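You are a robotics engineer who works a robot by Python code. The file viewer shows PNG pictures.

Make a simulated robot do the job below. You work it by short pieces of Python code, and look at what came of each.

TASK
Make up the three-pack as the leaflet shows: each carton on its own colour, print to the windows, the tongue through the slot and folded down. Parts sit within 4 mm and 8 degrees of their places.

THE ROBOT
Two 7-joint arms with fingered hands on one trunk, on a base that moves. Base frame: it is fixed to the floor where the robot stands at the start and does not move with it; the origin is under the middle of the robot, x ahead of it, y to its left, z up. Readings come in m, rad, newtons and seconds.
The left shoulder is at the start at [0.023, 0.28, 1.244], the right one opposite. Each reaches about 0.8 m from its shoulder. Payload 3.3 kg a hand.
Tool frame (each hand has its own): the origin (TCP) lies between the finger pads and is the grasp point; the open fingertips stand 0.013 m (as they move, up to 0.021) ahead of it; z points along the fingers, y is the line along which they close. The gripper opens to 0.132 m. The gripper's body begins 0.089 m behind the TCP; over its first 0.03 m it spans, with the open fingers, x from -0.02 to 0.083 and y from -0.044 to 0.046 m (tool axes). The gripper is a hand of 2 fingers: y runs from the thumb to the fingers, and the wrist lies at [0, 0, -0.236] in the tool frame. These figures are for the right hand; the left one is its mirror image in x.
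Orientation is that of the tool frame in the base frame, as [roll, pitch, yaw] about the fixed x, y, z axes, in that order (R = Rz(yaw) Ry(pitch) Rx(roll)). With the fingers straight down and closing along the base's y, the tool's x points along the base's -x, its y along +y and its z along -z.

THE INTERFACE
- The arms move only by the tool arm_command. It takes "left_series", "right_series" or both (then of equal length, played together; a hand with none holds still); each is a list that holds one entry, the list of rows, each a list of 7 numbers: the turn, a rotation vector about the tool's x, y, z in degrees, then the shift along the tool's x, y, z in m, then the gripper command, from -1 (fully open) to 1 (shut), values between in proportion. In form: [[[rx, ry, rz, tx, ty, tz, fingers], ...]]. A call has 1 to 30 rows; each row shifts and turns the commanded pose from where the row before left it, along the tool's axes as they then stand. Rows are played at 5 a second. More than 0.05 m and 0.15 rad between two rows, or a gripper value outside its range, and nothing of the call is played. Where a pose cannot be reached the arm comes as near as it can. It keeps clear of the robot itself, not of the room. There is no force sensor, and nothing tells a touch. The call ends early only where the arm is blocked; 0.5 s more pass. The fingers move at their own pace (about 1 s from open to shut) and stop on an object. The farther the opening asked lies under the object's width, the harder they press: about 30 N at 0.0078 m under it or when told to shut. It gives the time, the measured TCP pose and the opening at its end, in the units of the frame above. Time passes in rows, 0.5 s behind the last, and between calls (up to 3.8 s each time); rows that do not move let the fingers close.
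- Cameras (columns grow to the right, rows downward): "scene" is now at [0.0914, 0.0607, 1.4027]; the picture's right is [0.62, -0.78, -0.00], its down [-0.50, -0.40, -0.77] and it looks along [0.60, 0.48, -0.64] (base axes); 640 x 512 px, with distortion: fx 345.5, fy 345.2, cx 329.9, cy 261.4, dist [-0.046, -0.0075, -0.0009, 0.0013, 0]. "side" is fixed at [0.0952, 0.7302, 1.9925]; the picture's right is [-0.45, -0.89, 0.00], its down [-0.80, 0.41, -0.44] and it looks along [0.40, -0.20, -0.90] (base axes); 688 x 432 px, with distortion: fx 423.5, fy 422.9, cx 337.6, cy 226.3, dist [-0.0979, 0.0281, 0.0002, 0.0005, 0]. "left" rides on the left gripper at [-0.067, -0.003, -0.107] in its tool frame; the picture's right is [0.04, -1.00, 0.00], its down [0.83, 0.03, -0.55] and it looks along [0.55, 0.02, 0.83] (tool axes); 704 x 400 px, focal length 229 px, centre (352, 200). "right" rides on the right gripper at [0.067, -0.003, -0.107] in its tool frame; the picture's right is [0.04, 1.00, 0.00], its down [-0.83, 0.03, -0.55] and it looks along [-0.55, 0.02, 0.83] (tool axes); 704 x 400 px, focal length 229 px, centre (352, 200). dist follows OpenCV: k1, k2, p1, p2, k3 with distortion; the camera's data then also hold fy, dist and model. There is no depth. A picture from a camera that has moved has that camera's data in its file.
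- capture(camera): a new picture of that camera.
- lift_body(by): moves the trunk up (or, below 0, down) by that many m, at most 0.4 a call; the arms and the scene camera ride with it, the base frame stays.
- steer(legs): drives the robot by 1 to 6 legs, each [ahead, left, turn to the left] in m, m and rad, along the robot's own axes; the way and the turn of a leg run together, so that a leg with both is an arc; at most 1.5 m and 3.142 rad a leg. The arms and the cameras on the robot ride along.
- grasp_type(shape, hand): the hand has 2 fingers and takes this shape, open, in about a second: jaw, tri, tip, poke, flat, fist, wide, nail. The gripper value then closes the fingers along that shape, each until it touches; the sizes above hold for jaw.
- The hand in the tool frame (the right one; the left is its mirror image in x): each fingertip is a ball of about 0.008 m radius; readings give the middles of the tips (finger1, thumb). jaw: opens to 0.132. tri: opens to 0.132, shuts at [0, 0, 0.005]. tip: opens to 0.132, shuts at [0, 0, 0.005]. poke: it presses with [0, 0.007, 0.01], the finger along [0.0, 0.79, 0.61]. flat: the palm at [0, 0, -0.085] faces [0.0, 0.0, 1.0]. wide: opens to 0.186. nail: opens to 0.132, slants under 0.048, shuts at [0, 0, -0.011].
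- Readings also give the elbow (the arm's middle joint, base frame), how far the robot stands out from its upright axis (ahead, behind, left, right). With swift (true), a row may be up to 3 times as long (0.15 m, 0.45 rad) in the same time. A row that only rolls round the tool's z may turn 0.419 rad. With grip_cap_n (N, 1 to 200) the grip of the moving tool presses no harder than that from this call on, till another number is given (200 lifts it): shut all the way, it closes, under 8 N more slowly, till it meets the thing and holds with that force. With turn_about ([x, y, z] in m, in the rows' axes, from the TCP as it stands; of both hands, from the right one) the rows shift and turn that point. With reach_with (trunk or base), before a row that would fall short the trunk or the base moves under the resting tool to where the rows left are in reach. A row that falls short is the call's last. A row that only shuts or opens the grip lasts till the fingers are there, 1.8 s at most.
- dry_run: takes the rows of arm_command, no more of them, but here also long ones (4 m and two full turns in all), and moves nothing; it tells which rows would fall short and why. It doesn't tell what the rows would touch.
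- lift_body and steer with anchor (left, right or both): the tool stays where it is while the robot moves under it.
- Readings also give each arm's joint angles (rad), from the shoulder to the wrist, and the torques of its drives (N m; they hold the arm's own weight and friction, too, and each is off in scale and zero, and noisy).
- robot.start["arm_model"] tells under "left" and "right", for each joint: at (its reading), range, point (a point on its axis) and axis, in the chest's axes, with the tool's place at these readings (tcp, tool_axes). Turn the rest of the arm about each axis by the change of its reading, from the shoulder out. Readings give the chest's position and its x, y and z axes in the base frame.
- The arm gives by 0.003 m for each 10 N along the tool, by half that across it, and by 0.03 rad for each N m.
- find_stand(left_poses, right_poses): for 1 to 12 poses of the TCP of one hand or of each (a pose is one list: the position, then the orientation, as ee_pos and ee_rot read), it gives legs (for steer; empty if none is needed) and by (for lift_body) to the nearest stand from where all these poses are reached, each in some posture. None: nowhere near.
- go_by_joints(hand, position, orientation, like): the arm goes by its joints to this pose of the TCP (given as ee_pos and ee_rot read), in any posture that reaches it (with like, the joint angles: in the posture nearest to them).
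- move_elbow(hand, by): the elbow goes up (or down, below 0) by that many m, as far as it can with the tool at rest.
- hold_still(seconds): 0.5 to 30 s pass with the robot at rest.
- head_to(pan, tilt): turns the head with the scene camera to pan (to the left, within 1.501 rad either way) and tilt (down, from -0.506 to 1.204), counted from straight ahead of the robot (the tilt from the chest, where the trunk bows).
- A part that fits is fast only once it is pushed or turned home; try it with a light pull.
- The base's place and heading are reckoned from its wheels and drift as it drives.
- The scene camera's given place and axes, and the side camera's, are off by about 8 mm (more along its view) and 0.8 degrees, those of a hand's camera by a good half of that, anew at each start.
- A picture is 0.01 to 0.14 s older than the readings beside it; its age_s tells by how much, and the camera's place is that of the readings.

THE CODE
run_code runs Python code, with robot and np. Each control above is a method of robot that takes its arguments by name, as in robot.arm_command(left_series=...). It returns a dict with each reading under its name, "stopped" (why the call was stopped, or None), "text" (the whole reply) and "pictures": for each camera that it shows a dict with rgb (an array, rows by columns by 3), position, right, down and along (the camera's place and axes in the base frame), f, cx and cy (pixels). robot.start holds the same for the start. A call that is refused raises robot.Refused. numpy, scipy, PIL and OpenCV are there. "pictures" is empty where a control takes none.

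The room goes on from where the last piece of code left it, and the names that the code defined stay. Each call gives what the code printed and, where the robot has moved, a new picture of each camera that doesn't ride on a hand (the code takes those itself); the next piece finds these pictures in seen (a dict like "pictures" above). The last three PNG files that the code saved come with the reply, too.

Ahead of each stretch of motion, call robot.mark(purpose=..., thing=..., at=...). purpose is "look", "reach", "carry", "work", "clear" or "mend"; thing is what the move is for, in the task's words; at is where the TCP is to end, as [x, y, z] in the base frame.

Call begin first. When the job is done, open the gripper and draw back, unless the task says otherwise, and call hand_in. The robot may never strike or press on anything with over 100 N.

Request:
begin()

```text
The code runs in /workdir/runs/start0.
time: 0.0
left_ee_pos: [0.3286, 0.341, 1.1473]
left_ee_rot: [3.141, 0.001, 3.141]
left_gripper_width: 0.1321
left_shape: jaw
left_fingertips: [[-0.001, 0.0742, 0.0046], [-0.0002, -0.0752, 0.0052]]
left_joint angles: [-0.286, 2.557, 0.543, 2.005, -1.086, 0.817, -2.056]
left_joint torques: [8.25, 4.07, 3.02, -4.07, 0.1, -0.11, -0.01]
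left_elbow: [0.1189, 0.4273, 1.4763]
right_ee_pos: [0.2843, 0.0153, 1.1768]
right_ee_rot: [-3.14, -0.002, -3.139]
right_gripper_width: 0.1319
right_shape: jaw
right_fingertips: [[-0.0005, 0.0739, 0.0056], [-0.0001, -0.0739, 0.0053]]
right_joint angles: [2.443, -0.215, -1.623, 1.403, -1.461, 0.864, 1.646]
right_joint torques: [8.92, 6.0, 3.13, -2.95, -0.05, 0.01, -0.07]
right_elbow: [0.2072, -0.1926, 1.4568]
trunk travel left (down, up): [-0.525, 0.236]
robot x, y, heading: [-0.0014, -0.0029, 0.003]
stands out: [0.42, 0.28, 0.504, 0.34]
chest position: [0.0066, 0.0031, 1.2425]
chest axes: [[0.9998, 0.0, -0.0175], [0.0, 1.0, -0.0017], [0.0175, 0.0017, 0.9998]]
head pan, tilt: [0.674, 0.693]
at 0 s; pictures: scene, side
```

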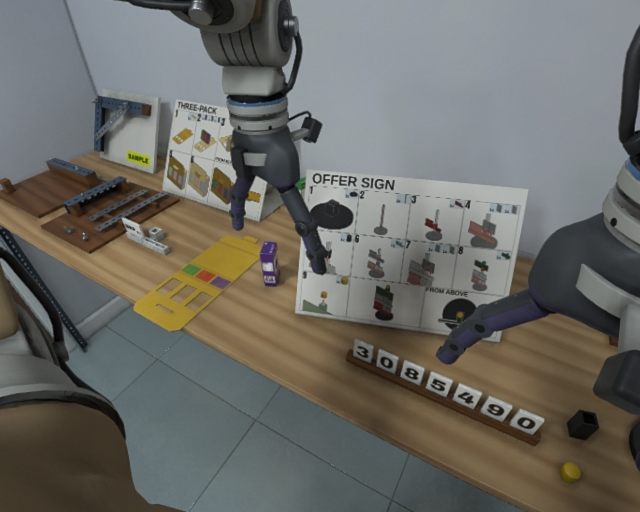

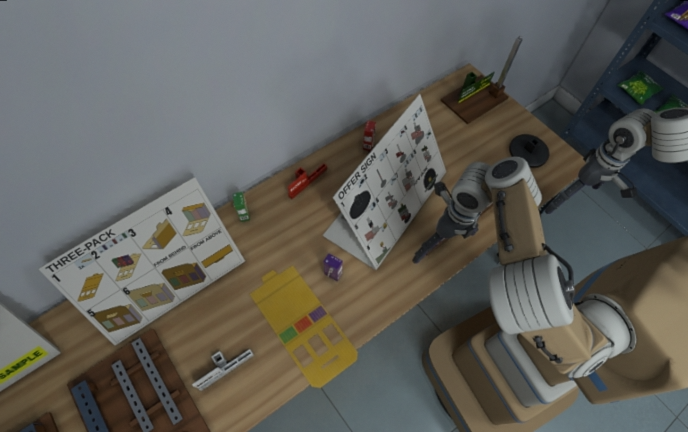

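```python
import cv2, os, json
from PIL import Image
print(os.getcwd())
s=robot.start
print(s.keys())
for k,v in s['pictures'].items():
    print(k,{a:(b if a!='rgb' else b.shape) for a,b in v.items()})
print(s['arm_model'])
def crop(p,box,sc,name):
    im=Image.fromarray(p['rgb'] if isinstance(p,dict) else p).crop(box)
    im=im.resize((int(im.width*sc),int(im.height*sc)),Image.LANCZOS); im.save(name); return name
crop(s['pictures']['side'],(30,160,260,360),5,'a.png')
crop(s['pictures']['side'],(200,90,420,400),4,'b.png')
crop(s['pictures']['scene'],(110,80,340,350),4.5,'c.png')
```

```text
/workdir/runs/start0
dict_keys(['stopped', 'text', 'time', 'left_ee_pos', 'left_ee_rot', 'left_gripper_width', 'left_shape', 'left_fingertips', 'left_joint angles', 'left_joint torques', 'left_elbow', 'right_ee_pos', 'right_ee_rot', 'right_gripper_width', 'right_shape', 'right_fingertips', 'right_joint angles', 'right_joint torques', 'right_elbow', 'trunk travel left (down, up)', 'robot x, y, heading', 'stands out', 'chest position', 'chest axes', 'head pan, tilt', 'pictures', 'arm_model'])
scene {'position': array([0.0914, 0.0607, 1.4027]), 'right': array([ 6.243e-01, -7.812e-01, -4.000e-04]), 'down': array([-0.5015, -0.4004, -0.767 ]), 'along': array([ 0.599 ,  0.479 , -0.6417]), 'f': 345.5, 'cx': 329.9, 'cy': 261.4, 'fy': 345.2, 'dist': array([-0.046 , -0.0075, -0.0009,  0.0013,  0.    ]), 'model': 'radial', 'age_s': 0.02, 'rgb': (512, 640, 3)}
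right {'position': array([0.2166, 0.0116, 1.2841]), 'right': array([-4.210e-02,  9.992e-01, -3.000e-04]), 'down': array([0.8334, 0.0353, 0.5515]), 'along': array([ 0.551 ,  0.023 , -0.8342]), 'f': 228.9, 'cx': 352.0, 'cy': 200.0, 'age_s': 0.03, 'rgb': (400, 704, 3)}
left {'position': array([0.3936, 0.3386, 1.2545]), 'right': array([-4.050e-02, -9.992e-01,  9.000e-04]), 'down': array([-0.832 ,  0.0342,  0.5538]), 'along': array([-0.5534,  0.0217, -0.8327]), 'f': 228.9, 'cx': 352.0, 'cy': 200.0, 'age_s': 0.035, 'rgb': (400, 704, 3)}
side {'position': array([0.0952, 0.7302, 1.9925]), 'right': array([-0.4538, -0.8911,  0.    ]), 'down': array([-0.7982,  0.4065, -0.4445]), 'along': array([ 0.3961, -0.2017, -0.8958]), 'f': 423.5, 'cx': 337.6, 'cy': 226.3, 'fy': 422.9, 'dist': array([-0.0979,  0.0281,  0.0002,  0.0005,  0.    ]), 'model': 'radial', 'age_s': 0.048, 'rgb': (432, 688, 3)}
{'left': {'at': [-0.28536, 2.55743, 0.5435, 2.00626, -1.08542, 0.81647, -2.0553], 'range': [[-1.15192, 2.96706], [-0.40143, 2.56563], [-2.56563, 2.56563], [0.03491, 2.51327], [-1.46608, 1.46608], [-2.00713, 2.00713], [-3.00197, 3.00197]], 'point': [[0.0165, 0.212, 0.0013], [0.0164, 0.2781, 0.0014], [0.0368, 0.3261, 0.0715], [0.1097, 0.426, 0.2359], [0.2689, 0.3116, 0.1961], [0.3155, 0.3358, 0.1487], [0.3166, 0.336, 0.0937]], 'axis': [[0.0, -1.0, -0.0017], [0.9604, 0.0005, -0.2788], [-0.2325, -0.5501, -0.8021], [0.365, 0.715, -0.5962], [-0.5911, -0.3168, -0.7418], [-0.466, 0.8848, -0.0066], [-0.0201, -0.0032, 0.9998]], 'slides': [False, False, False, False, False, False, False], 'tcp': [0.3202, 0.3366, -0.0876], 'tool_axes': [[-0.9998, -0.0003, -0.0201], [-0.0004, 1.0, 0.0032], [0.0201, 0.0032, -0.9998]]}, 'right': {'at': [2.44381, -0.21485, -1.62403, 1.40394, -1.46136, 0.86376, 1.64567], 'range':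 [[-1.15192, 2.96706], [-0.40143, 2.56563], [-2.56563, 2.56563], [0.03491, 2.51327], [-1.46608, 1.46608], [-2.00713, 2.00713], [-3.00197, 3.00197]], 'point': [[0.0165, -0.2163, 0.0005], [0.0165, -0.2824, 0.0004], [0.0711, -0.2639, 0.066], [0.196, -0.1931, 0.2135], [0.2158, 0.0058, 0.2218], [0.2704, 0.01, 0.1769], [0.2714, 0.0101, 0.1219]], 'axis': [[0.0, -1.0, -0.0017], [0.768, 0.0011, -0.6404], [0.6257, 0.2119, 0.7508], [-0.7742, 0.0508, 0.6309], [0.6328, 0.0468, 0.7729], [-0.0749, 0.9972, 0.0009], [0.0194, 0.0024, -0.9998]], 'slides': [False, False, False, False, False, False, False], 'tcp': [0.2749, 0.0105, -0.0594], 'tool_axes': [[-0.9998, -0.0001, -0.0194], [-0.0002, 1.0, 0.0024], [0.0194, 0.0024, -0.9998]]}}
at 0 s; pictures: a.png, b.png, c.png
```

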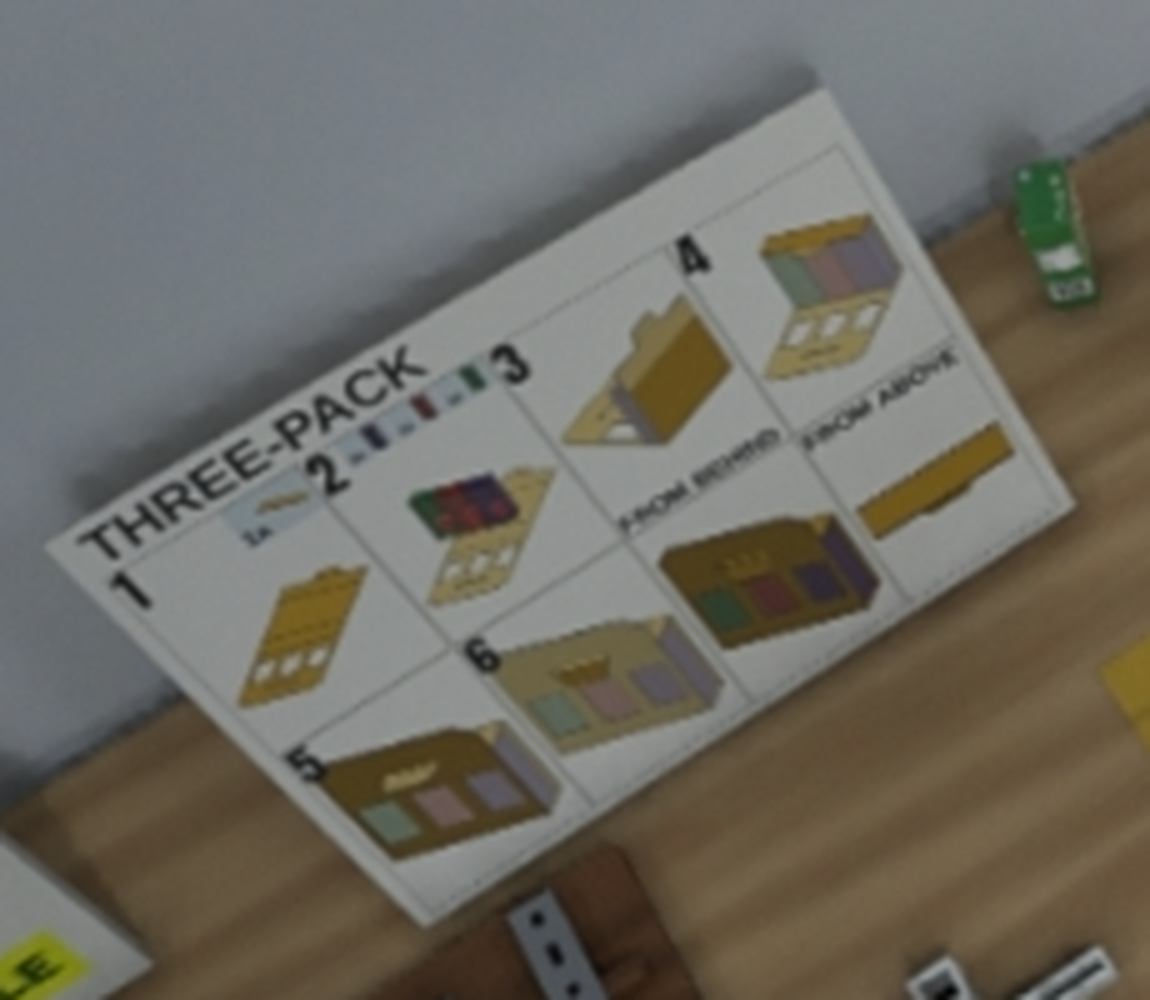

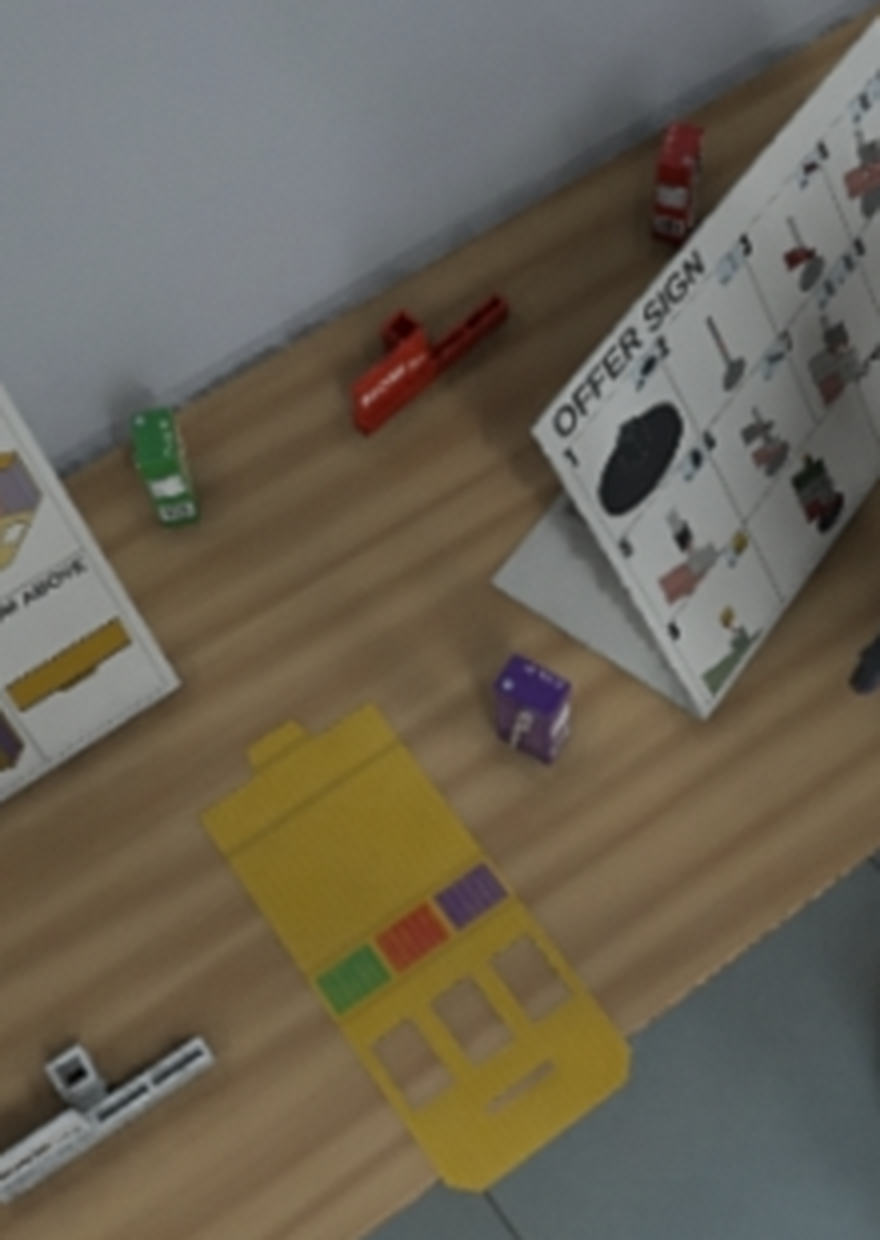

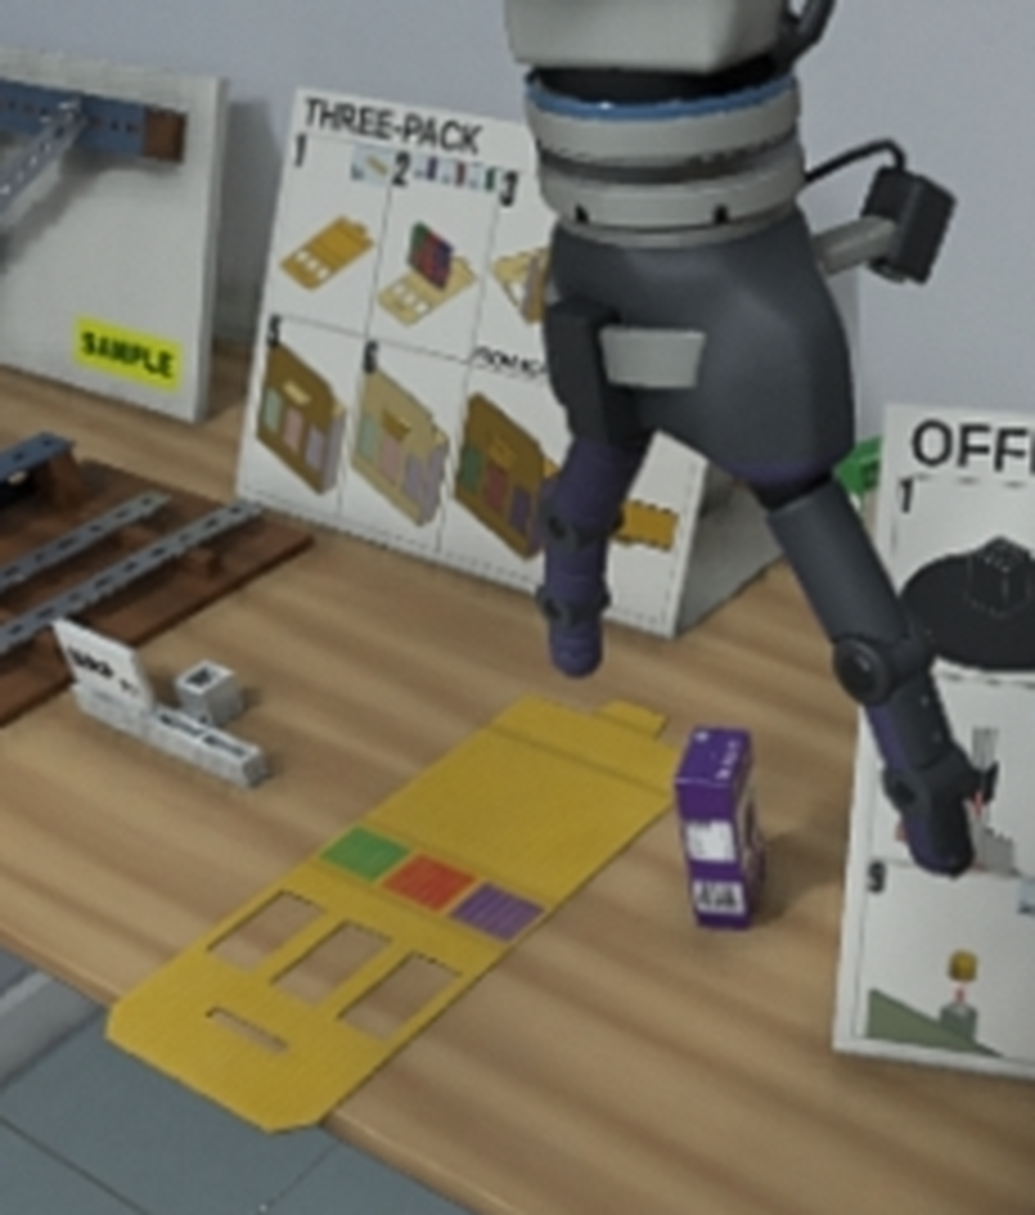

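```python
from scipy.spatial.transform import Rotation as Rot
np.set_printoptions(precision=4,suppress=True,linewidth=160)
def Kd(p):
    K=np.array([[p['f'],0,p['cx']],[0,p.get('fy',p['f']),p['cy']],[0,0,1.]])
    d=np.array(p.get('dist',np.zeros(5)),float)
    return K,d
def Rc(p):
    R=np.array([p['right'],p['down'],p['along']],float).T
    u,_,v=np.linalg.svd(R); return u@v
def ray(p,uv):
    K,d=Kd(p)
    n=cv2.undistortPointsIter(np.array([[uv]],float),K,d,None,None,(3,50,1e-9))[0,0]
    v=Rc(p)@np.array([n[0],n[1],1.]); return np.array(p['position'],float),v/np.linalg.norm(v)
def onz(p,uv,z):
    o,v=ray(p,uv); return o+v*(z-o[2])/v[2]
def proj(p,X):
    K,d=Kd(p); X=np.atleast_2d(np.array(X,float))
    Y=(X-np.array(p['position']))@Rc(p)
    return cv2.projectPoints(Y,np.zeros(3),np.zeros(3),K,d)[0][:,0]
def tri(*obs):
    A=np.zeros((3,3));b=np.zeros(3);rs=[]
    for p,uv in obs:
        o,v=ray(p,uv);M=np.eye(3)-np.outer(v,v);A+=M;b+=M@o;rs.append((o,M))
    X=np.linalg.solve(A,b)
    return X,[round(float(np.linalg.norm(M@(X-o))),4) for o,M in rs]
S0=s['pictures']['scene'];D0=s['pictures']['side']
fb=lambda x,y:(200+x/4-.5,90+y/4-.5)
fc=lambda x,y:(110+x/4.5-.5,80+y/4.5-.5)
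pairs={'lidL':((203,818),(527,697)),'tongL':((248,752),(617,701)),'tongR':((293,720),(665,716)),'green':((353,978),(365,853)),'red':((412,938),(431,882)),'purp':((472,896),(497,911)),'slot':((521,1086),(247,1030)),'frontL':((482,1191),(108,1040)),'frontR':((628,1080),(270,1131)),'purptop':((533,686),(714,758)),'signcorner':((706,717),(835,1049)),'leafcorner':((179,684),(672,637))}
for k,(a,b) in pairs.items(): print(k,tri((D0,fb(*a)),(S0,fc(*b))))
Image.fromarray(s['pictures']['left']['rgb']).save('a.png')
Image.fromarray(s['pictures']['right']['rgb']).save('b.png')
```

```text
lidL (array([0.5296, 0.7882, 0.8351]), [0.0016, 0.0016])
tongL (array([0.5617, 0.74  , 0.8351]), [0.0022, 0.0022])
tongR (array([0.568 , 0.7013, 0.8378]), [0.0017, 0.0017])
green (array([0.3774, 0.7395, 0.8351]), [0.0013, 0.0013])
red (array([0.3858, 0.6914, 0.8338]), [0.0024, 0.0024])
purp (array([0.393 , 0.6418, 0.8361]), [0.0023, 0.0023])
slot (array([0.2613, 0.6696, 0.8361]), [0.0015, 0.0015])
frontL (array([0.2135, 0.7222, 0.8325]), [0.0019, 0.0019])
frontR (array([0.2331, 0.6044, 0.8357]), [0.002, 0.002])
purptop (array([0.4794, 0.5494, 0.9315]), [0.0021, 0.0021])
signcorner (array([0.4338, 0.4329, 0.8386]), [0.0017, 0.0017])
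leafcorner (array([0.6323, 0.7655, 0.8366]), [0.0015, 0.0015])
at 0 s; pictures: a.png, b.png
```

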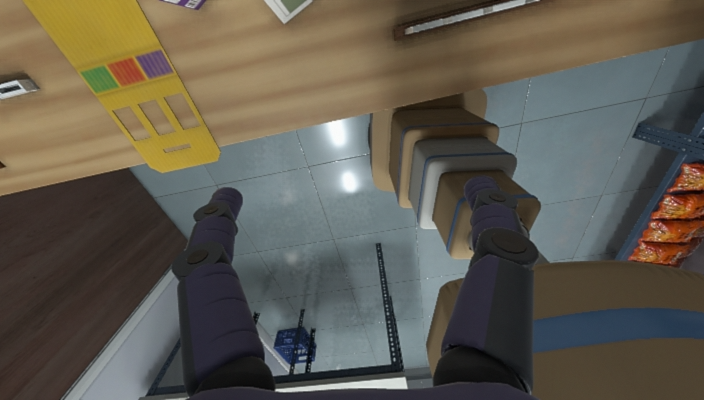

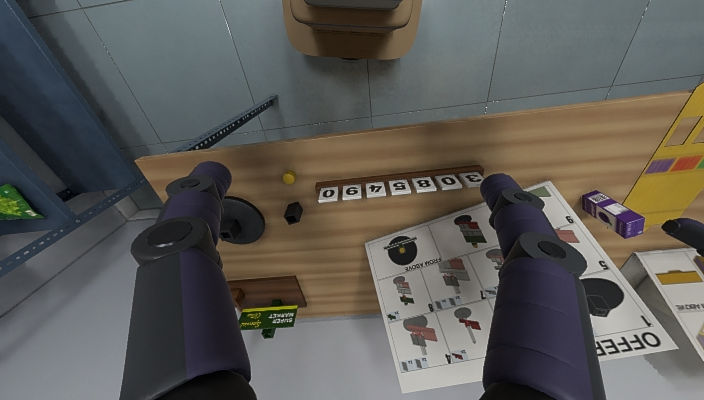

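```python
def ortho(p,z,xr,yr,res,name=None,grid=0.05,T=None):
    xs=np.arange(xr[1],xr[0],-res); ys=np.arange(yr[1],yr[0],-res)
    X,Y=np.meshgrid(xs,ys,indexing='ij')
    P=np.stack([X.ravel(),Y.ravel(),np.full(X.size,z)],1)
    if T is not None: P=P@T[:3,:3].T+T[:3,3]
    K,d=Kd(p);Q=(P-np.array(p['position']))@Rc(p)
    zz=np.maximum(Q[:,2],1e-3);a=Q[:,0]/zz;b=Q[:,1]/zz;r2=a*a+b*b
    k=1+d[0]*r2+d[1]*r2*r2
    u=K[0,0]*(a*k+2*d[2]*a*b+d[3]*(r2+2*a*a))+K[0,2]; v=K[1,1]*(b*k+d[2]*(r2+2*b*b)+2*d[3]*a*b)+K[1,2]
    u[(Q[:,2]<1e-2)|(r2>4)]=-10
    im=cv2.remap(p['rgb'],u.reshape(X.shape).astype('f4'),v.reshape(X.shape).astype('f4'),cv2.INTER_CUBIC)
    im=np.ascontiguousarray(im)
    if grid:
        ov=im.copy()
        for x in np.arange(np.ceil(xr[0]/grid)*grid,xr[1],grid):
            r=int(round((xr[1]-x)/res));cv2.line(ov,(0,r),(im.shape[1],r),(0,255,255),1);cv2.putText(im,'%.3f'%x,(2,r-2),0,0.4,(255,255,255),1);cv2.putText(ov,'%.3f'%x,(2,r-2),0,0.4,(255,255,255),1)
        for y in np.arange(np.ceil(yr[0]/grid)*grid,yr[1],grid):
            c=int(round((yr[1]-y)/res));cv2.line(ov,(c,0),(c,im.shape[0]),(0,255,255),1);cv2.putText(im,'%.3f'%y,(c+2,12),0,0.4,(255,255,255),1);cv2.putText(ov,'%.3f'%y,(c+2,12),0,0.4,(255,255,255),1)
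        im=cv2.addWeighted(im,0.7,ov,0.3,0)
    if name: Image.fromarray(im).save(name)
    return im
ortho(D0,0.834,(0.1,1.0),(-0.3,1.2),0.001,'a.png',0.1)
ortho(S0,0.834,(0.15,0.7),(0.4,0.95),0.0005,'b.png')
crop(D0,(215,110,395,290),6,'c.png')
```

```text
at 0 s; pictures: a.png, b.png, c.png
```

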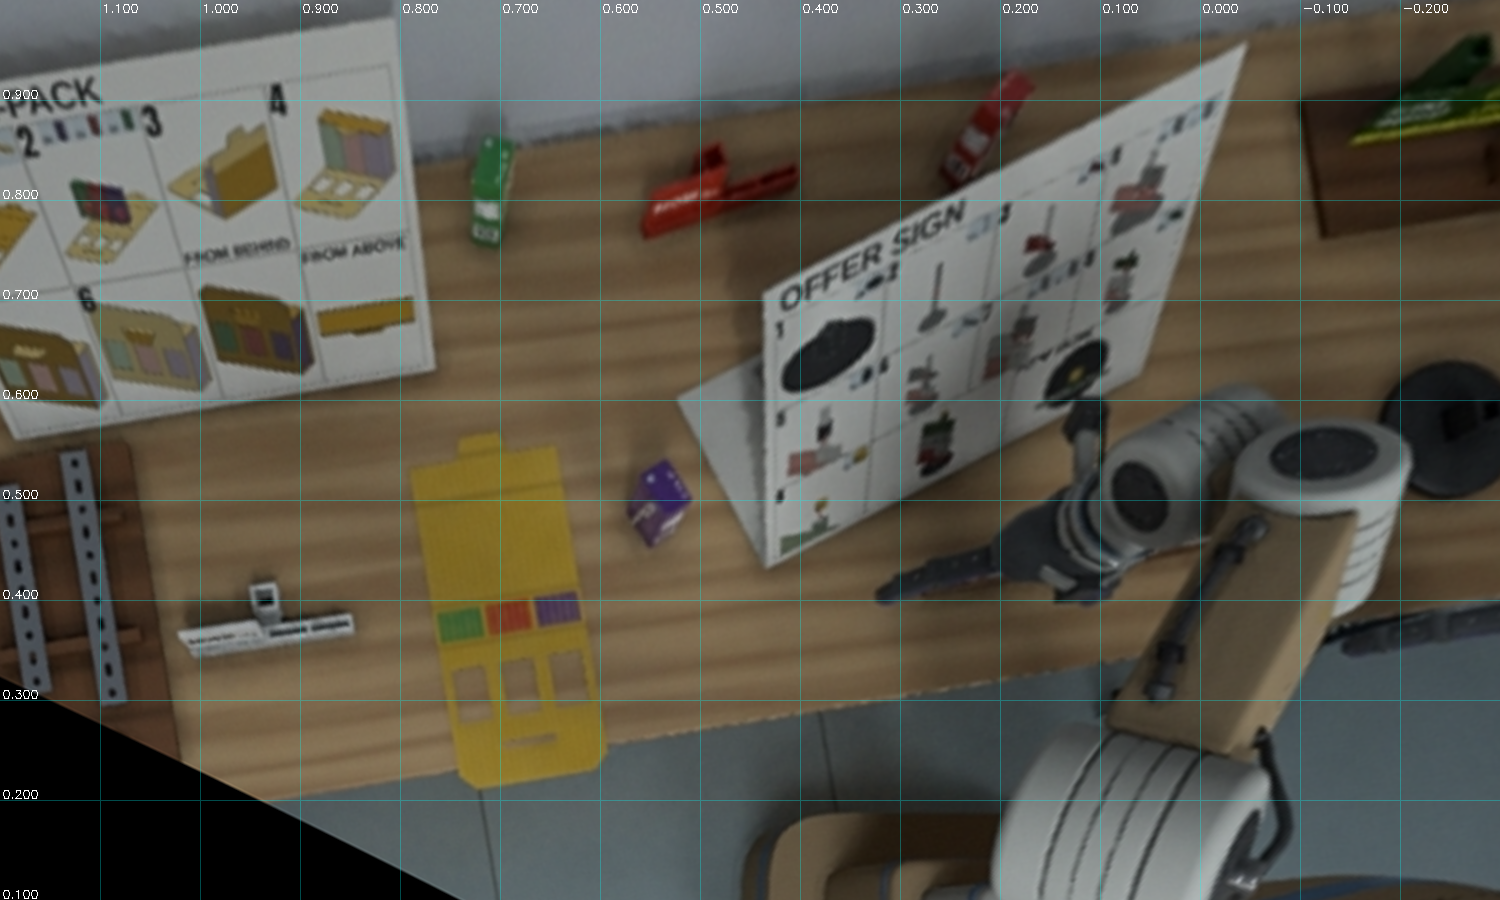

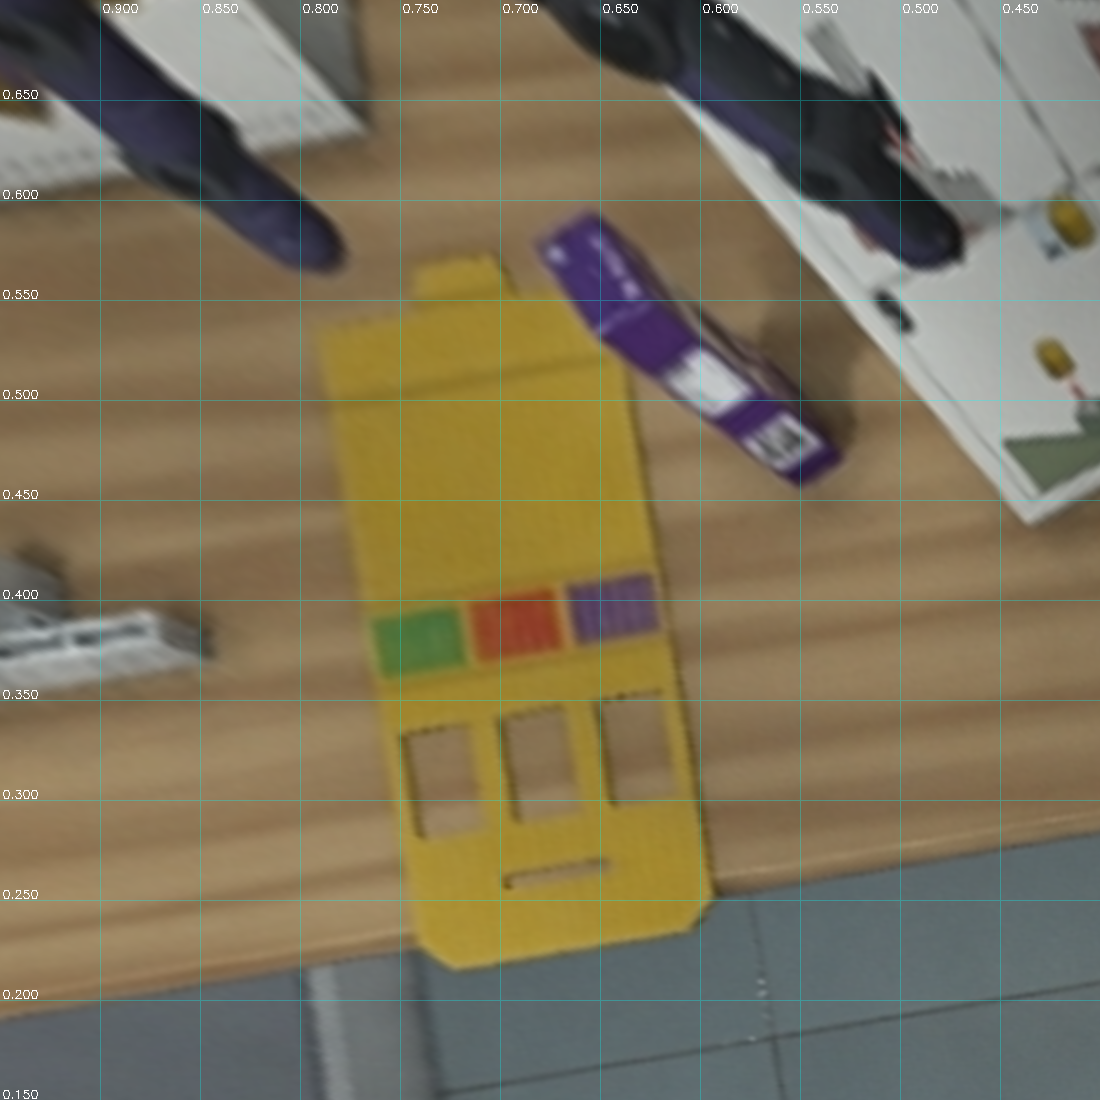

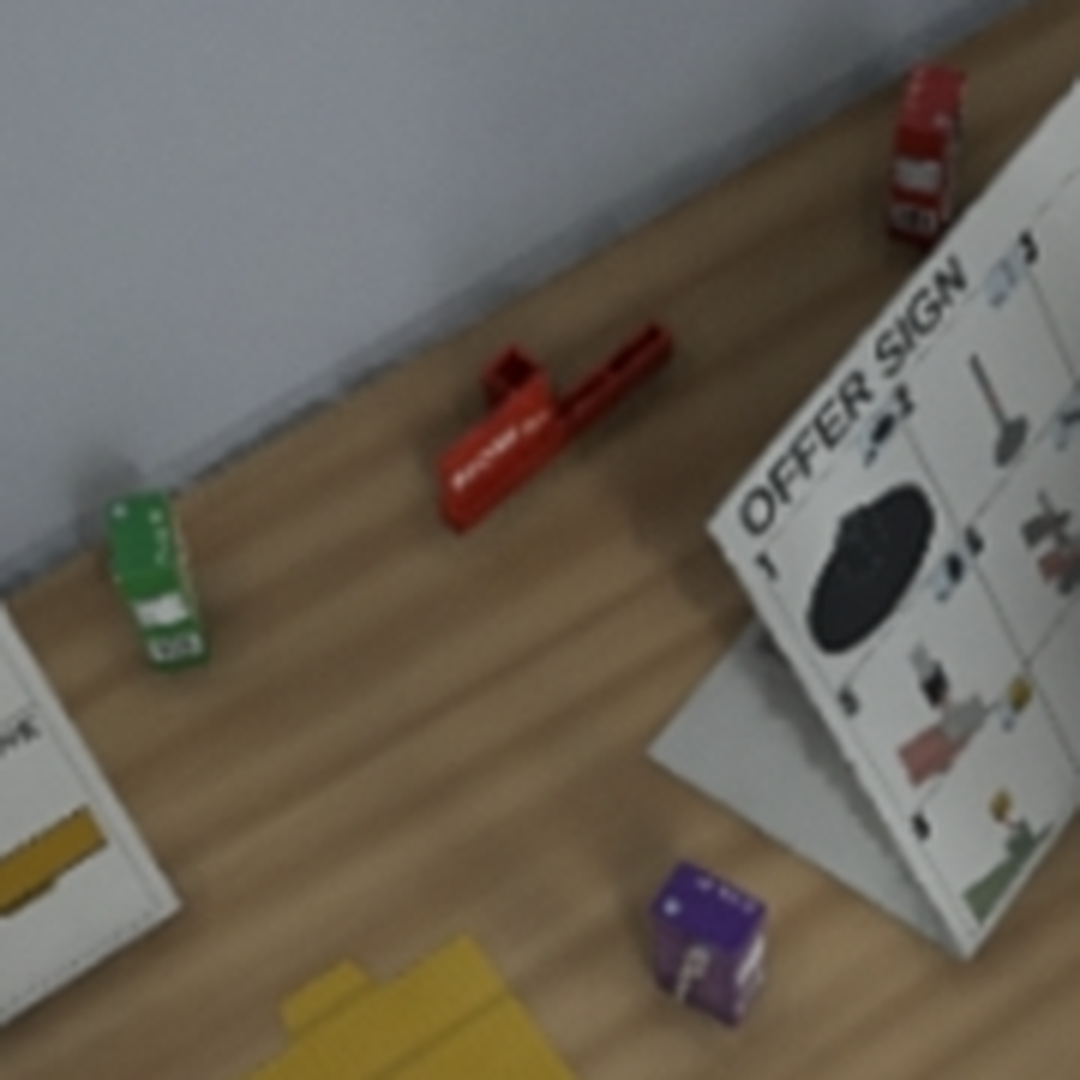

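```python
L0=s['pictures']['left'];R0=s['pictures']['right']
crop(D0,(400,200,688,432),4,'a.png')
crop(L0,(340,50,600,300),4,'b.png')
crop(R0,(250,0,704,400),2.5,'c.png')
print('sign TL',tri((D0,(333.3,197)),(S0,(306.5,169.5))))
print('sign TR',tri((D0,(420,94.5)),(S0,(528,188.5))))
print('sign BR',tri((D0,(446,169)),(S0,(499.5,342))))
print('sign foot',onz(D0,fb(493,581),0.834))
print('leaf TL',tri((D0,(39,269)),(S0,(175.5,99.5))))
fd=lambda x,y:(215+x/6-.5,110+y/6-.5)
print('green top',onz(D0,fd(145,535),0.931),'red top',onz(D0,fd(930,100),0.931),'purple',onz(D0,fd(708,912),0.931))
print('wall',onz(D0,fd(10,600),0.834),onz(D0,fd(1040,5),0.834))
```

```text
sign TL (array([0.5665, 0.5019, 1.1009]), [0.0012, 0.0012])
sign TR (array([0.7561, 0.1311, 1.1032]), [0.0035, 0.0035])
sign BR (array([0.6309, 0.0578, 0.8403]), [0.0003, 0.0003])
sign foot [0.6024 0.5223 0.834 ]
leaf TL (array([0.7086, 1.2053, 1.0979]), [0.0008, 0.0008])
green top [0.7754 0.7069 0.931 ] red top [0.8369 0.2383 0.931 ] purple [0.4765 0.5514 0.931 ]
wall [0.8333 0.7826 0.834 ] [0.9386 0.0995 0.834 ]
at 0 s; pictures: a.png, b.png, c.png
```

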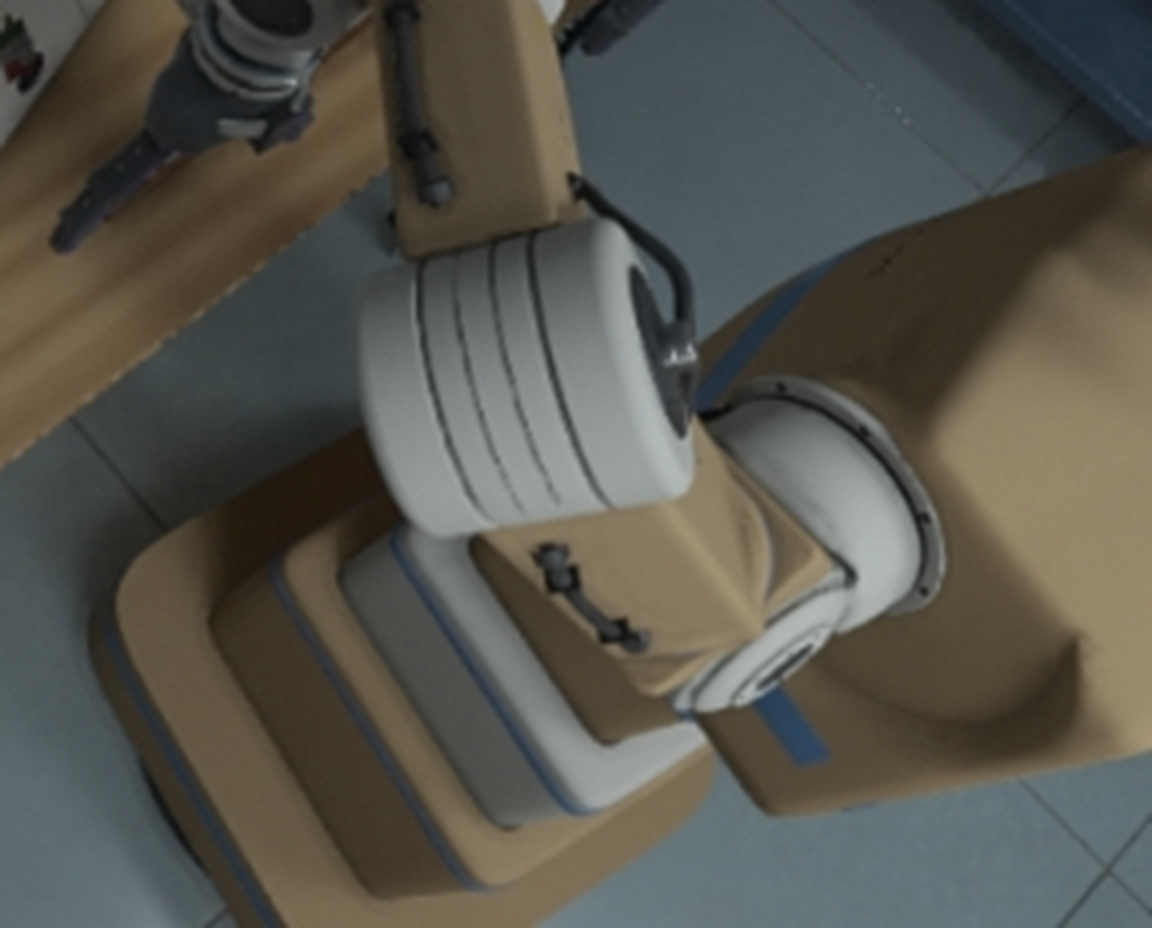

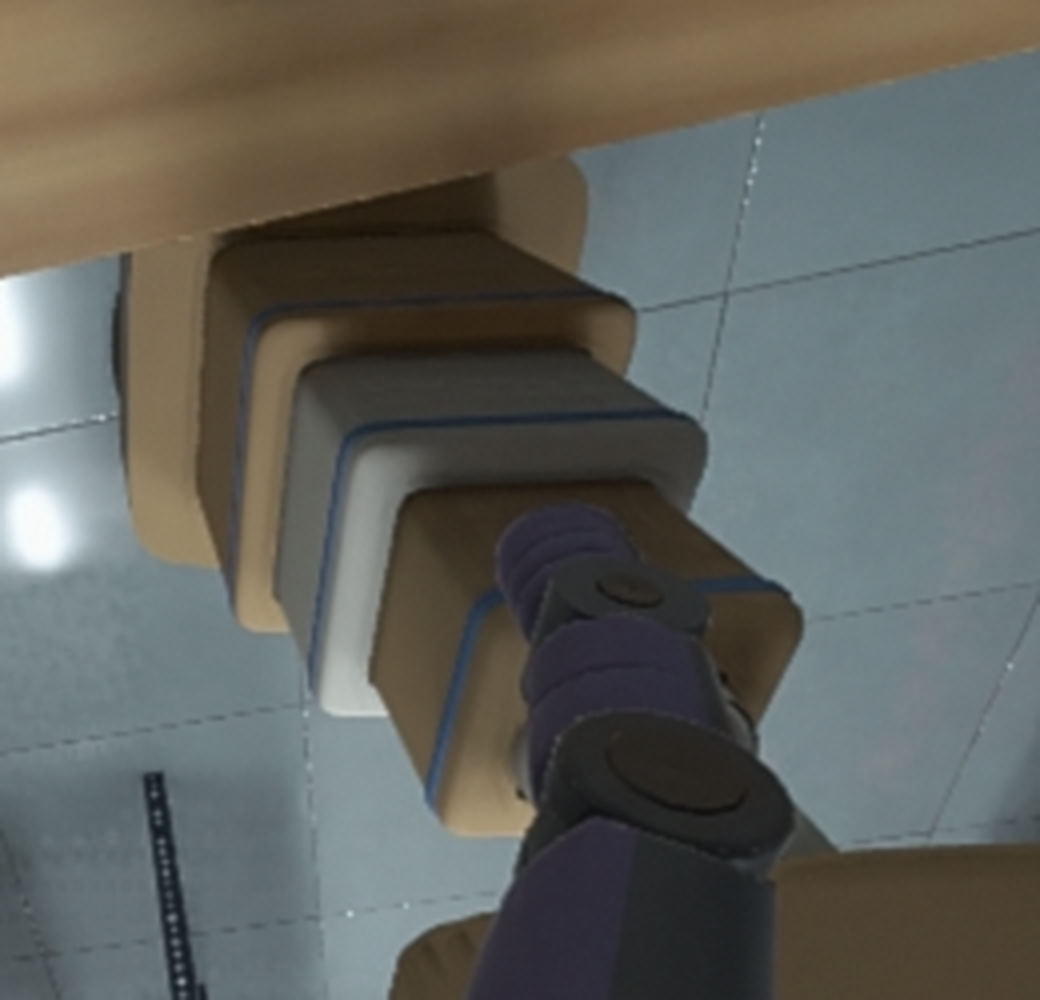

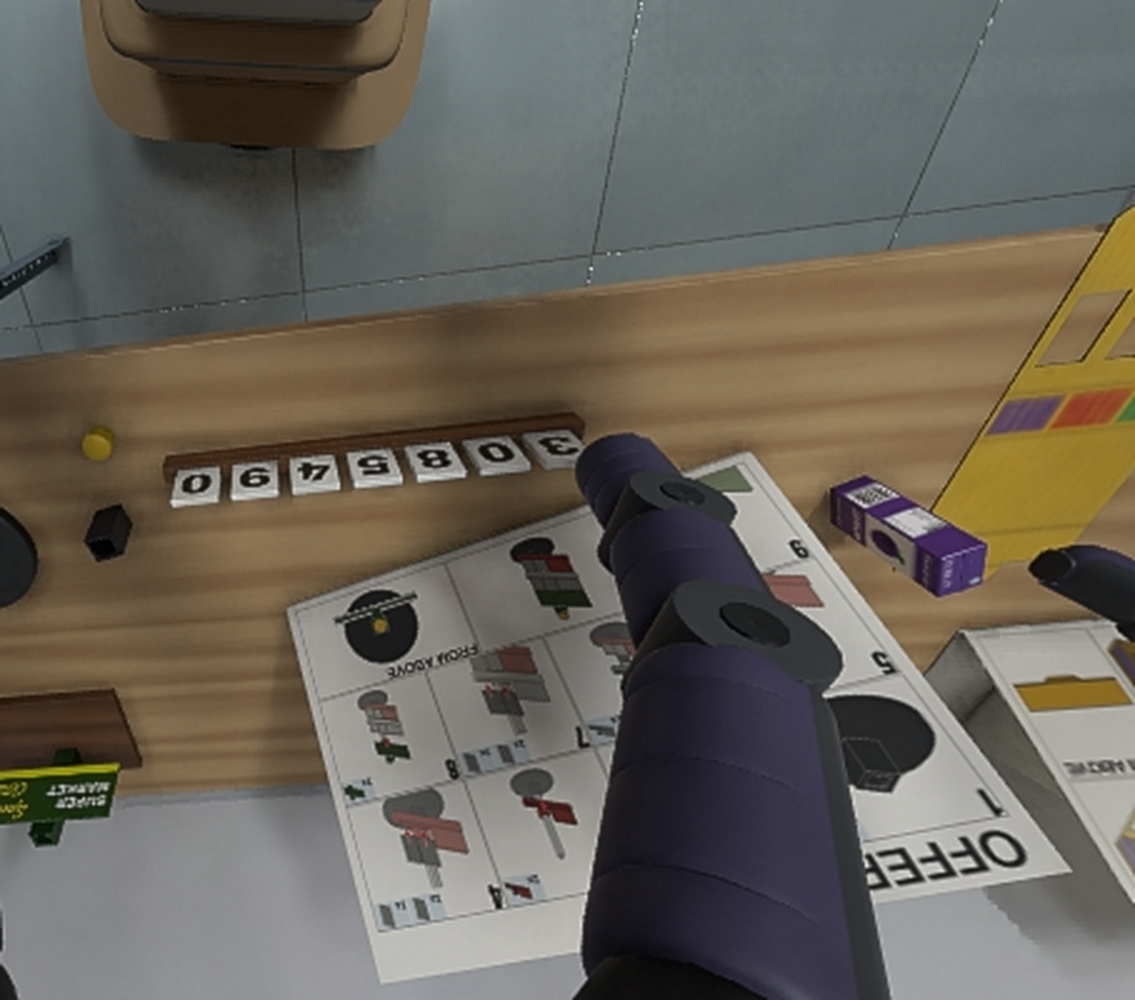

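```python
fa=lambda x,y:(400+x/4-.5,200+y/4-.5); fl=lambda x,y:(340+x/4-.5,50+y/4-.5)
print('gray FL',tri((D0,fa(400,535)),(L0,fl(350,432))))
print('gray BL',tri((D0,fa(580,812)),(L0,fl(315,700))))
print('low FL',tri((D0,fa(278,570)),(L0,fl(255,318))))
print('low BL',tri((D0,fa(480,888)),(L0,fl(232,610))))
print('top FL bottom',tri((D0,fa(472,545)),(L0,fl(405,497))))
# top stage corners assuming symmetric about y=0
o1,v1=ray(L0,fl(478,600));o2,v2=ray(L0,fl(790,590))
for z in np.arange(0.75,1.0,0.03): print(round(z,2),onz(L0,fl(478,600),z),onz(L0,fl(790,590),z))
for z in [0.1,0.15,0.2,0.25]: print(z,onz(R0,(250+250/2.5,146/2.5),z),onz(D0,fa(240,488),z))
AM=s['arm_model']
def fk(hand,q,chest_p,chest_R,allp=False):
    m=AM[hand];R=np.eye(3);t=np.zeros(3);pts=[];axs=[]
    for i in range(7):
        a=np.array(m['axis'][i]);a=a/np.linalg.norm(a);p=np.array(m['point'][i])
        pts.append(R@p+t);axs.append(R@a)
        Ri=Rot.from_rotvec(a*(q[i]-m['at'][i])).as_matrix()
        t=R@(p-Ri@p)+t;R=R@Ri
    P=R@np.array(m['tcp'])+t;Rt=R@np.array(m['tool_axes']).T
    if allp: return chest_R@P+chest_p,chest_R@Rt,np.array(pts)@chest_R.T+chest_p,np.array(axs)@chest_R.T
    return chest_R@P+chest_p,chest_R@Rt
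cp=np.array(s['chest position']);cR=np.array(s['chest axes']).T
for h in ['left','right']:
    P,R,pts,axs=fk(h,s[h+'_joint angles'],cp,cR,True);print(h,P,s[h+'_ee_pos'],Rot.from_matrix(R).as_euler('xyz'));print(pts)
    print(np.linalg.norm(pts[3]-pts[1]),np.linalg.norm(pts[5]-pts[3]),np.linalg.norm(P-pts[5]))
```

```text
gray FL (array([0.1134, 0.1264, 0.6187]), [0.0001, 0.0001])
gray BL (array([-0.1294,  0.1304,  0.6345]), [0.0032, 0.0032])
low FL (array([0.1431, 0.1634, 0.4285]), [0.0003, 0.0003])
low BL (array([-0.1688,  0.1636,  0.4363]), [0.0004, 0.0004])
top FL bottom (array([0.0785, 0.0941, 0.6574]), [0.0018, 0.0018])
0.75 [0.0483 0.069  0.75  ] [ 0.0478 -0.1341  0.75  ]
0.78 [0.0688 0.085  0.78  ] [ 0.0684 -0.106   0.78  ]
0.81 [0.0894 0.101  0.81  ] [ 0.0889 -0.0779  0.81  ]
0.84 [0.1099 0.1171 0.84  ] [ 0.1095 -0.0498  0.84  ]
0.87 [0.1304 0.1331 0.87  ] [ 0.1301 -0.0217  0.87  ]
0.9 [0.151  0.1491 0.9   ] [0.1506 0.0064 0.9   ]
0.93 [0.1715 0.1652 0.93  ] [0.1712 0.0346 0.93  ]
0.96 [0.192  0.1812 0.96  ] [0.1918 0.0627 0.96  ]
0.99 [0.2126 0.1972 0.99  ] [0.2123 0.0908 0.99  ]
0.1 [0.2527 0.004  0.1   ] [0.2507 0.0303 0.1   ]
0.15 [0.2512 0.0043 0.15  ] [0.2466 0.0488 0.15  ]
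0.2 [0.2496 0.0046 0.2   ] [0.2425 0.0673 0.2   ]
0.25 [0.2481 0.0049 0.25  ] [0.2384 0.0858 0.25  ]
left [0.3253 0.3398 1.1487] [0.3286, 0.341, 1.1473] [ 3.1407  0.0019 -3.1402]
[[0.0231 0.2151 1.2432]
 [0.023  0.2812 1.2431]
 [0.0447 0.3294 1.3128]
 [0.1205 0.4296 1.4756]
 [0.2792 0.3153 1.4333]
 [0.3249 0.3395 1.385 ]
 [0.325  0.3396 1.33  ]]
0.2925143624770367 0.24098425241238391 0.23633735804903275
right [0.2802 0.014  1.1783] [0.2843, 0.0153, 1.1768] [ 3.1394  0.0007 -3.1413]
[[ 0.0231 -0.2132  1.2431]
 [ 0.0231 -0.2793  1.2431]
 [ 0.0789 -0.2607  1.3076]
 [ 0.2064 -0.1896  1.4527]
 [ 0.2263  0.0093  1.4606]
 [ 0.2801  0.0135  1.4147]
 [ 0.2801  0.0136  1.3597]]
0.29257512023793847 0.21939676687373455 0.23633264068444623
at 0 s; pictures: none, as the robot has not moved
```

```python
TH=np.radians(9.0);B0=np.array([0.386,0.691,0.0])
Rz=lambda a:Rot.from_euler('z',a).as_matrix()
RT=Rz(TH)
def T2B(p): return RT@np.array(p,float)+B0
def B2T(p): return (np.array(p,float)-B0)@RT
def toolR(zdir,ydir):
    z=np.array(zdir,float);z/=np.linalg.norm(z);y=np.array(ydir,float);y=y-z*(y@z);y/=np.linalg.norm(y)
    return np.array([np.cross(y,z),y,z]).T
eul=lambda R:Rot.from_matrix(R).as_euler('xyz')
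def pose(pT,R_T): return list(T2B(pT))+list(eul(RT@R_T))
d=np.radians
tests={'red':pose([0.375,-0.518,0.91],toolR([np.sin(d(12)),0,-np.cos(d(12))],[0,1,0])),
'redv':pose([0.375,-0.518,0.91],toolR([0,0,-1],[0,1,0])),
'green':pose([0.387,-0.045,0.91],toolR([np.sin(d(30)),0,-np.cos(d(30))],[0,1,0])),
'tongue':pose([0.175,0,0.845],toolR([0,0,-1],[0,1,0])),
'place':pose([0,0,0.915],toolR([0,0,-1],[1,0,0]))}
for k,v in tests.items():
    for h in ['left','right']:
        try:
            r=robot.find_stand(**{h+'_poses':[[float(x) for x in v]]});print(k,h,r['text'])
        except Exception as e: print(k,h,e)
```

```text
red left legs: [[0.225, 0.0, 0.0], [0.0, 0.0, -0.524]]
by: 0.0
red right legs: [[0.15, 0.15, 0.0], [0.0, 0.0, 1.047]]
by: 0.0
redv left legs: [[0.3, -0.075, 0.0], [0.0, 0.0, -0.262]]
by: -0.1
redv right legs: [[0.225, 0.075, 0.0], [0.0, 0.0, 1.047]]
by: -0.1
green left legs: [[0.225, 0.225, 0.0]]
by: -0.1
green right legs: [[0.15, 0.45, 0.0], [0.0, 0.0, 1.047]]
by: -0.1
tongue left legs: [[0.15, 0.225, 0.0]]
by: -0.1
tongue right legs: [[0.15, 0.675, 0.0], [0.0, 0.0, 0.262]]
by: -0.1
place left legs: [[0.075, 0.075, 0.0]]
by: 0.0
place right legs: [[0.0, 0.75, 0.0]]
by: 0.0
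at 0 s; pictures: scene, side
```

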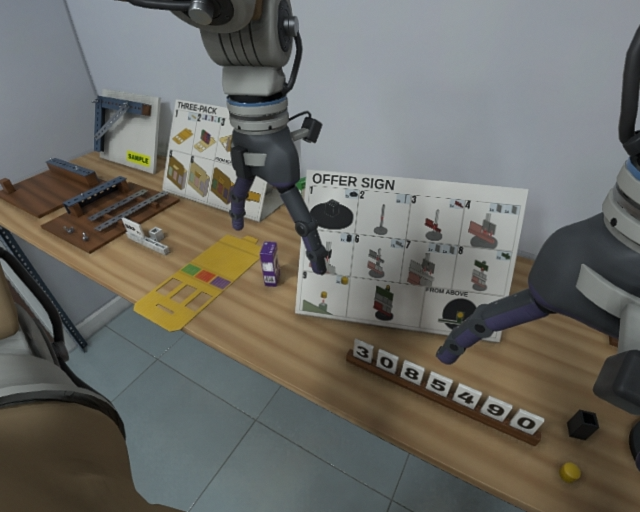

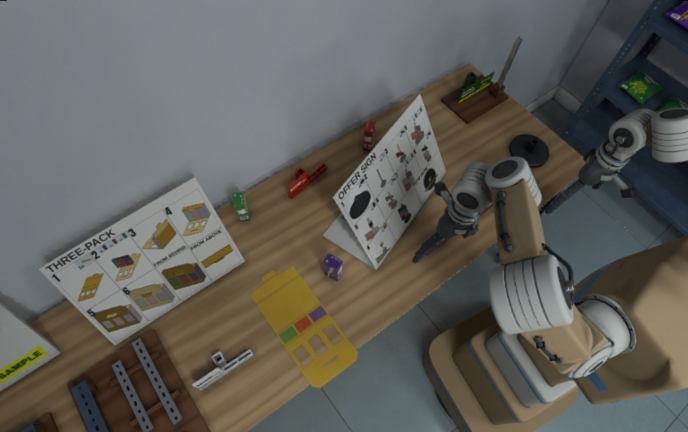

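```python
def closest(p1,a1,p2,a2):
    A=np.array([a1,-a2]).T;t=np.linalg.lstsq(A,p2-p1,rcond=None)[0];return p1+a1*t[0],p2+a2*t[1]
I3=np.eye(3);Z3=np.zeros(3)
for h in ['left','right']:
    q=np.array(AM[h]['at'])
    P,R,pts,axs=fk(h,q,Z3,I3,True)
    for i in range(6):
        a,b=closest(pts[i],axs[i],pts[i+1],axs[i+1]);print(h,i,a,b,round(np.linalg.norm(a-b),4))
    for q4 in [0.035,0.3,0.6,1.0,1.5,2,2.5]:
        q[3]=q4;P,R,pts,axs=fk(h,q,Z3,I3,True);print(q4,np.linalg.norm(pts[5]-pts[1]))
    P,R,pts,axs=fk(h,np.zeros(7),Z3,I3,True);print(P,'\n',R,'\n',pts,'\n',axs)
```

```text
left 0 [0.0165 0.2781 0.0014] [0.0165 0.2781 0.0014] 0.0
left 1 [0.0165 0.2781 0.0014] [0.0165 0.278  0.0014] 0.0001
left 2 [0.0842 0.4382 0.2349] [0.1097 0.426  0.2359] 0.0283
left 3 [0.1097 0.426  0.2359] [0.2522 0.3026 0.1751] 0.198
left 4 [0.2689 0.3116 0.1961] [0.3155 0.3358 0.1487] 0.0707
left 5 [0.3155 0.3358 0.1487] [0.3155 0.3358 0.1487] 0.0
0.035 0.5268016967445919
0.3 0.5285748604660662
0.6 0.5197064246839653
1.0 0.4903291245832567
1.5 0.4273682304045201
2 0.3395888441783667
2.5 0.2343856014936359
[ 0.0186  0.2795 -0.7949] 
 [[-0.0001  1.      0.0028]
 [ 1.      0.0001  0.0016]
 [ 0.0016  0.0028 -1.    ]] 
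 [[ 0.0165  0.212   0.0013]
 [ 0.0164  0.2781  0.0014]
 [ 0.0167  0.2783 -0.086 ]
 [ 0.0456  0.2787 -0.2897]
 [ 0.0178  0.279  -0.4878]
 [ 0.018   0.2791 -0.5585]
 [ 0.0181  0.2791 -0.6135]] 
 [[ 0.     -1.     -0.0017]
 [ 1.      0.      0.0028]
 [-0.0028 -0.0018  1.    ]
 [ 0.     -1.     -0.0017]
 [ 1.      0.      0.0028]
 [ 0.0001 -1.     -0.0017]
 [-0.0028 -0.0016  1.    ]]
right 0 [ 0.0165 -0.2824  0.0004] [ 0.0165 -0.2824  0.0004] 0.0
right 1 [ 0.0165 -0.2824  0.0004] [ 0.0165 -0.2824  0.0004] 0.0
right 2 [ 0.1987 -0.2207  0.2191] [ 0.196  -0.1931  0.2135] 0.0283
right 3 [ 0.196  -0.1931  0.2135] [0.1979 0.0045 0.2   ] 0.1981
right 4 [0.2158 0.0058 0.2218] [0.2704 0.0099 0.1769] 0.0708
right 5 [0.2704 0.01   0.1769] [0.2703 0.01   0.1769] 0.0001
0.035 0.502919660637606
0.3 0.5050212654112398
0.6 0.4972321450229685
1.0 0.4704376520316209
1.5 0.41250121063911205
2 0.3317891540213044
2.5 0.23622019866919955
[ 0.0188 -0.281  -0.796 ] 
 [[-0.      1.      0.0028]
 [ 1.      0.0001  0.0017]
 [ 0.0017  0.0028 -1.    ]] 
 [[ 0.0165 -0.2163  0.0005]
 [ 0.0165 -0.2824  0.0004]
 [ 0.0168 -0.2823 -0.087 ]
 [ 0.0457 -0.2819 -0.2908]
 [ 0.0179 -0.2815 -0.4889]
 [ 0.0181 -0.2815 -0.5597]
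 [ 0.0183 -0.2814 -0.6147]] 
 [[ 0.     -1.     -0.0017]
 [-1.      0.     -0.0027]
 [ 0.0028  0.0017 -1.    ]
 [-0.0001 -1.     -0.0017]
 [-1.      0.     -0.0027]
 [ 0.     -1.     -0.0017]
 [ 0.0028  0.0017 -1.    ]]
at 0 s; pictures: none, as the robot has not moved
```

```python
def cap(cam,n=1):
    ps=[robot.capture(camera=cam)['pictures'][cam] for i in range(n)]
    p=dict(ps[-1]);p['rgb']=np.mean([x['rgb'].astype(float) for x in ps],0).round().astype('uint8');return p
r=robot.capture(camera='side');print(r['text'][:200])
D0=cap('side',6)
def gam(im,g=0.7): return (255*(im/255.)**g).astype('uint8')
Dg=dict(D0);Dg['rgb']=gam(D0['rgb'])
TT=np.eye(4);TT[:3,:3]=RT;TT[:3,3]=B0
a=ortho(Dg,0.931,(0.30,0.44),(-0.58,-0.44),0.0003,None,0.02,TT)
b=ortho(Dg,0.931,(0.31,0.45),(-0.115,0.025),0.0003,None,0.02,TT)
c=ortho(Dg,0.931,(0.0,0.14),(-0.22,-0.08),0.0003,None,0.02,TT)
n=min(x.shape[0] for x in (a,b,c));Image.fromarray(np.hstack([x[:n] for x in (a,b,c)])).save('a.png')
ortho(Dg,0.834,(-0.2,0.55),(-0.8,0.2),0.0007,'b.png',0.05,TT)
# leaflet rectified
src=np.float32([[39,269],[194.5,177],[245,261],[115,345]]);dst=np.float32([[0,0],[1500,0],[1500,1050],[0,1050]])
H=cv2.getPerspectiveTransform(src,dst);Image.fromarray(cv2.warpPerspective(Dg['rgb'],H,(1500,1050),flags=cv2.INTER_CUBIC)).save('c.png')
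```

```text
taken
at 0 s; pictures: a.png, b.png, c.png
```

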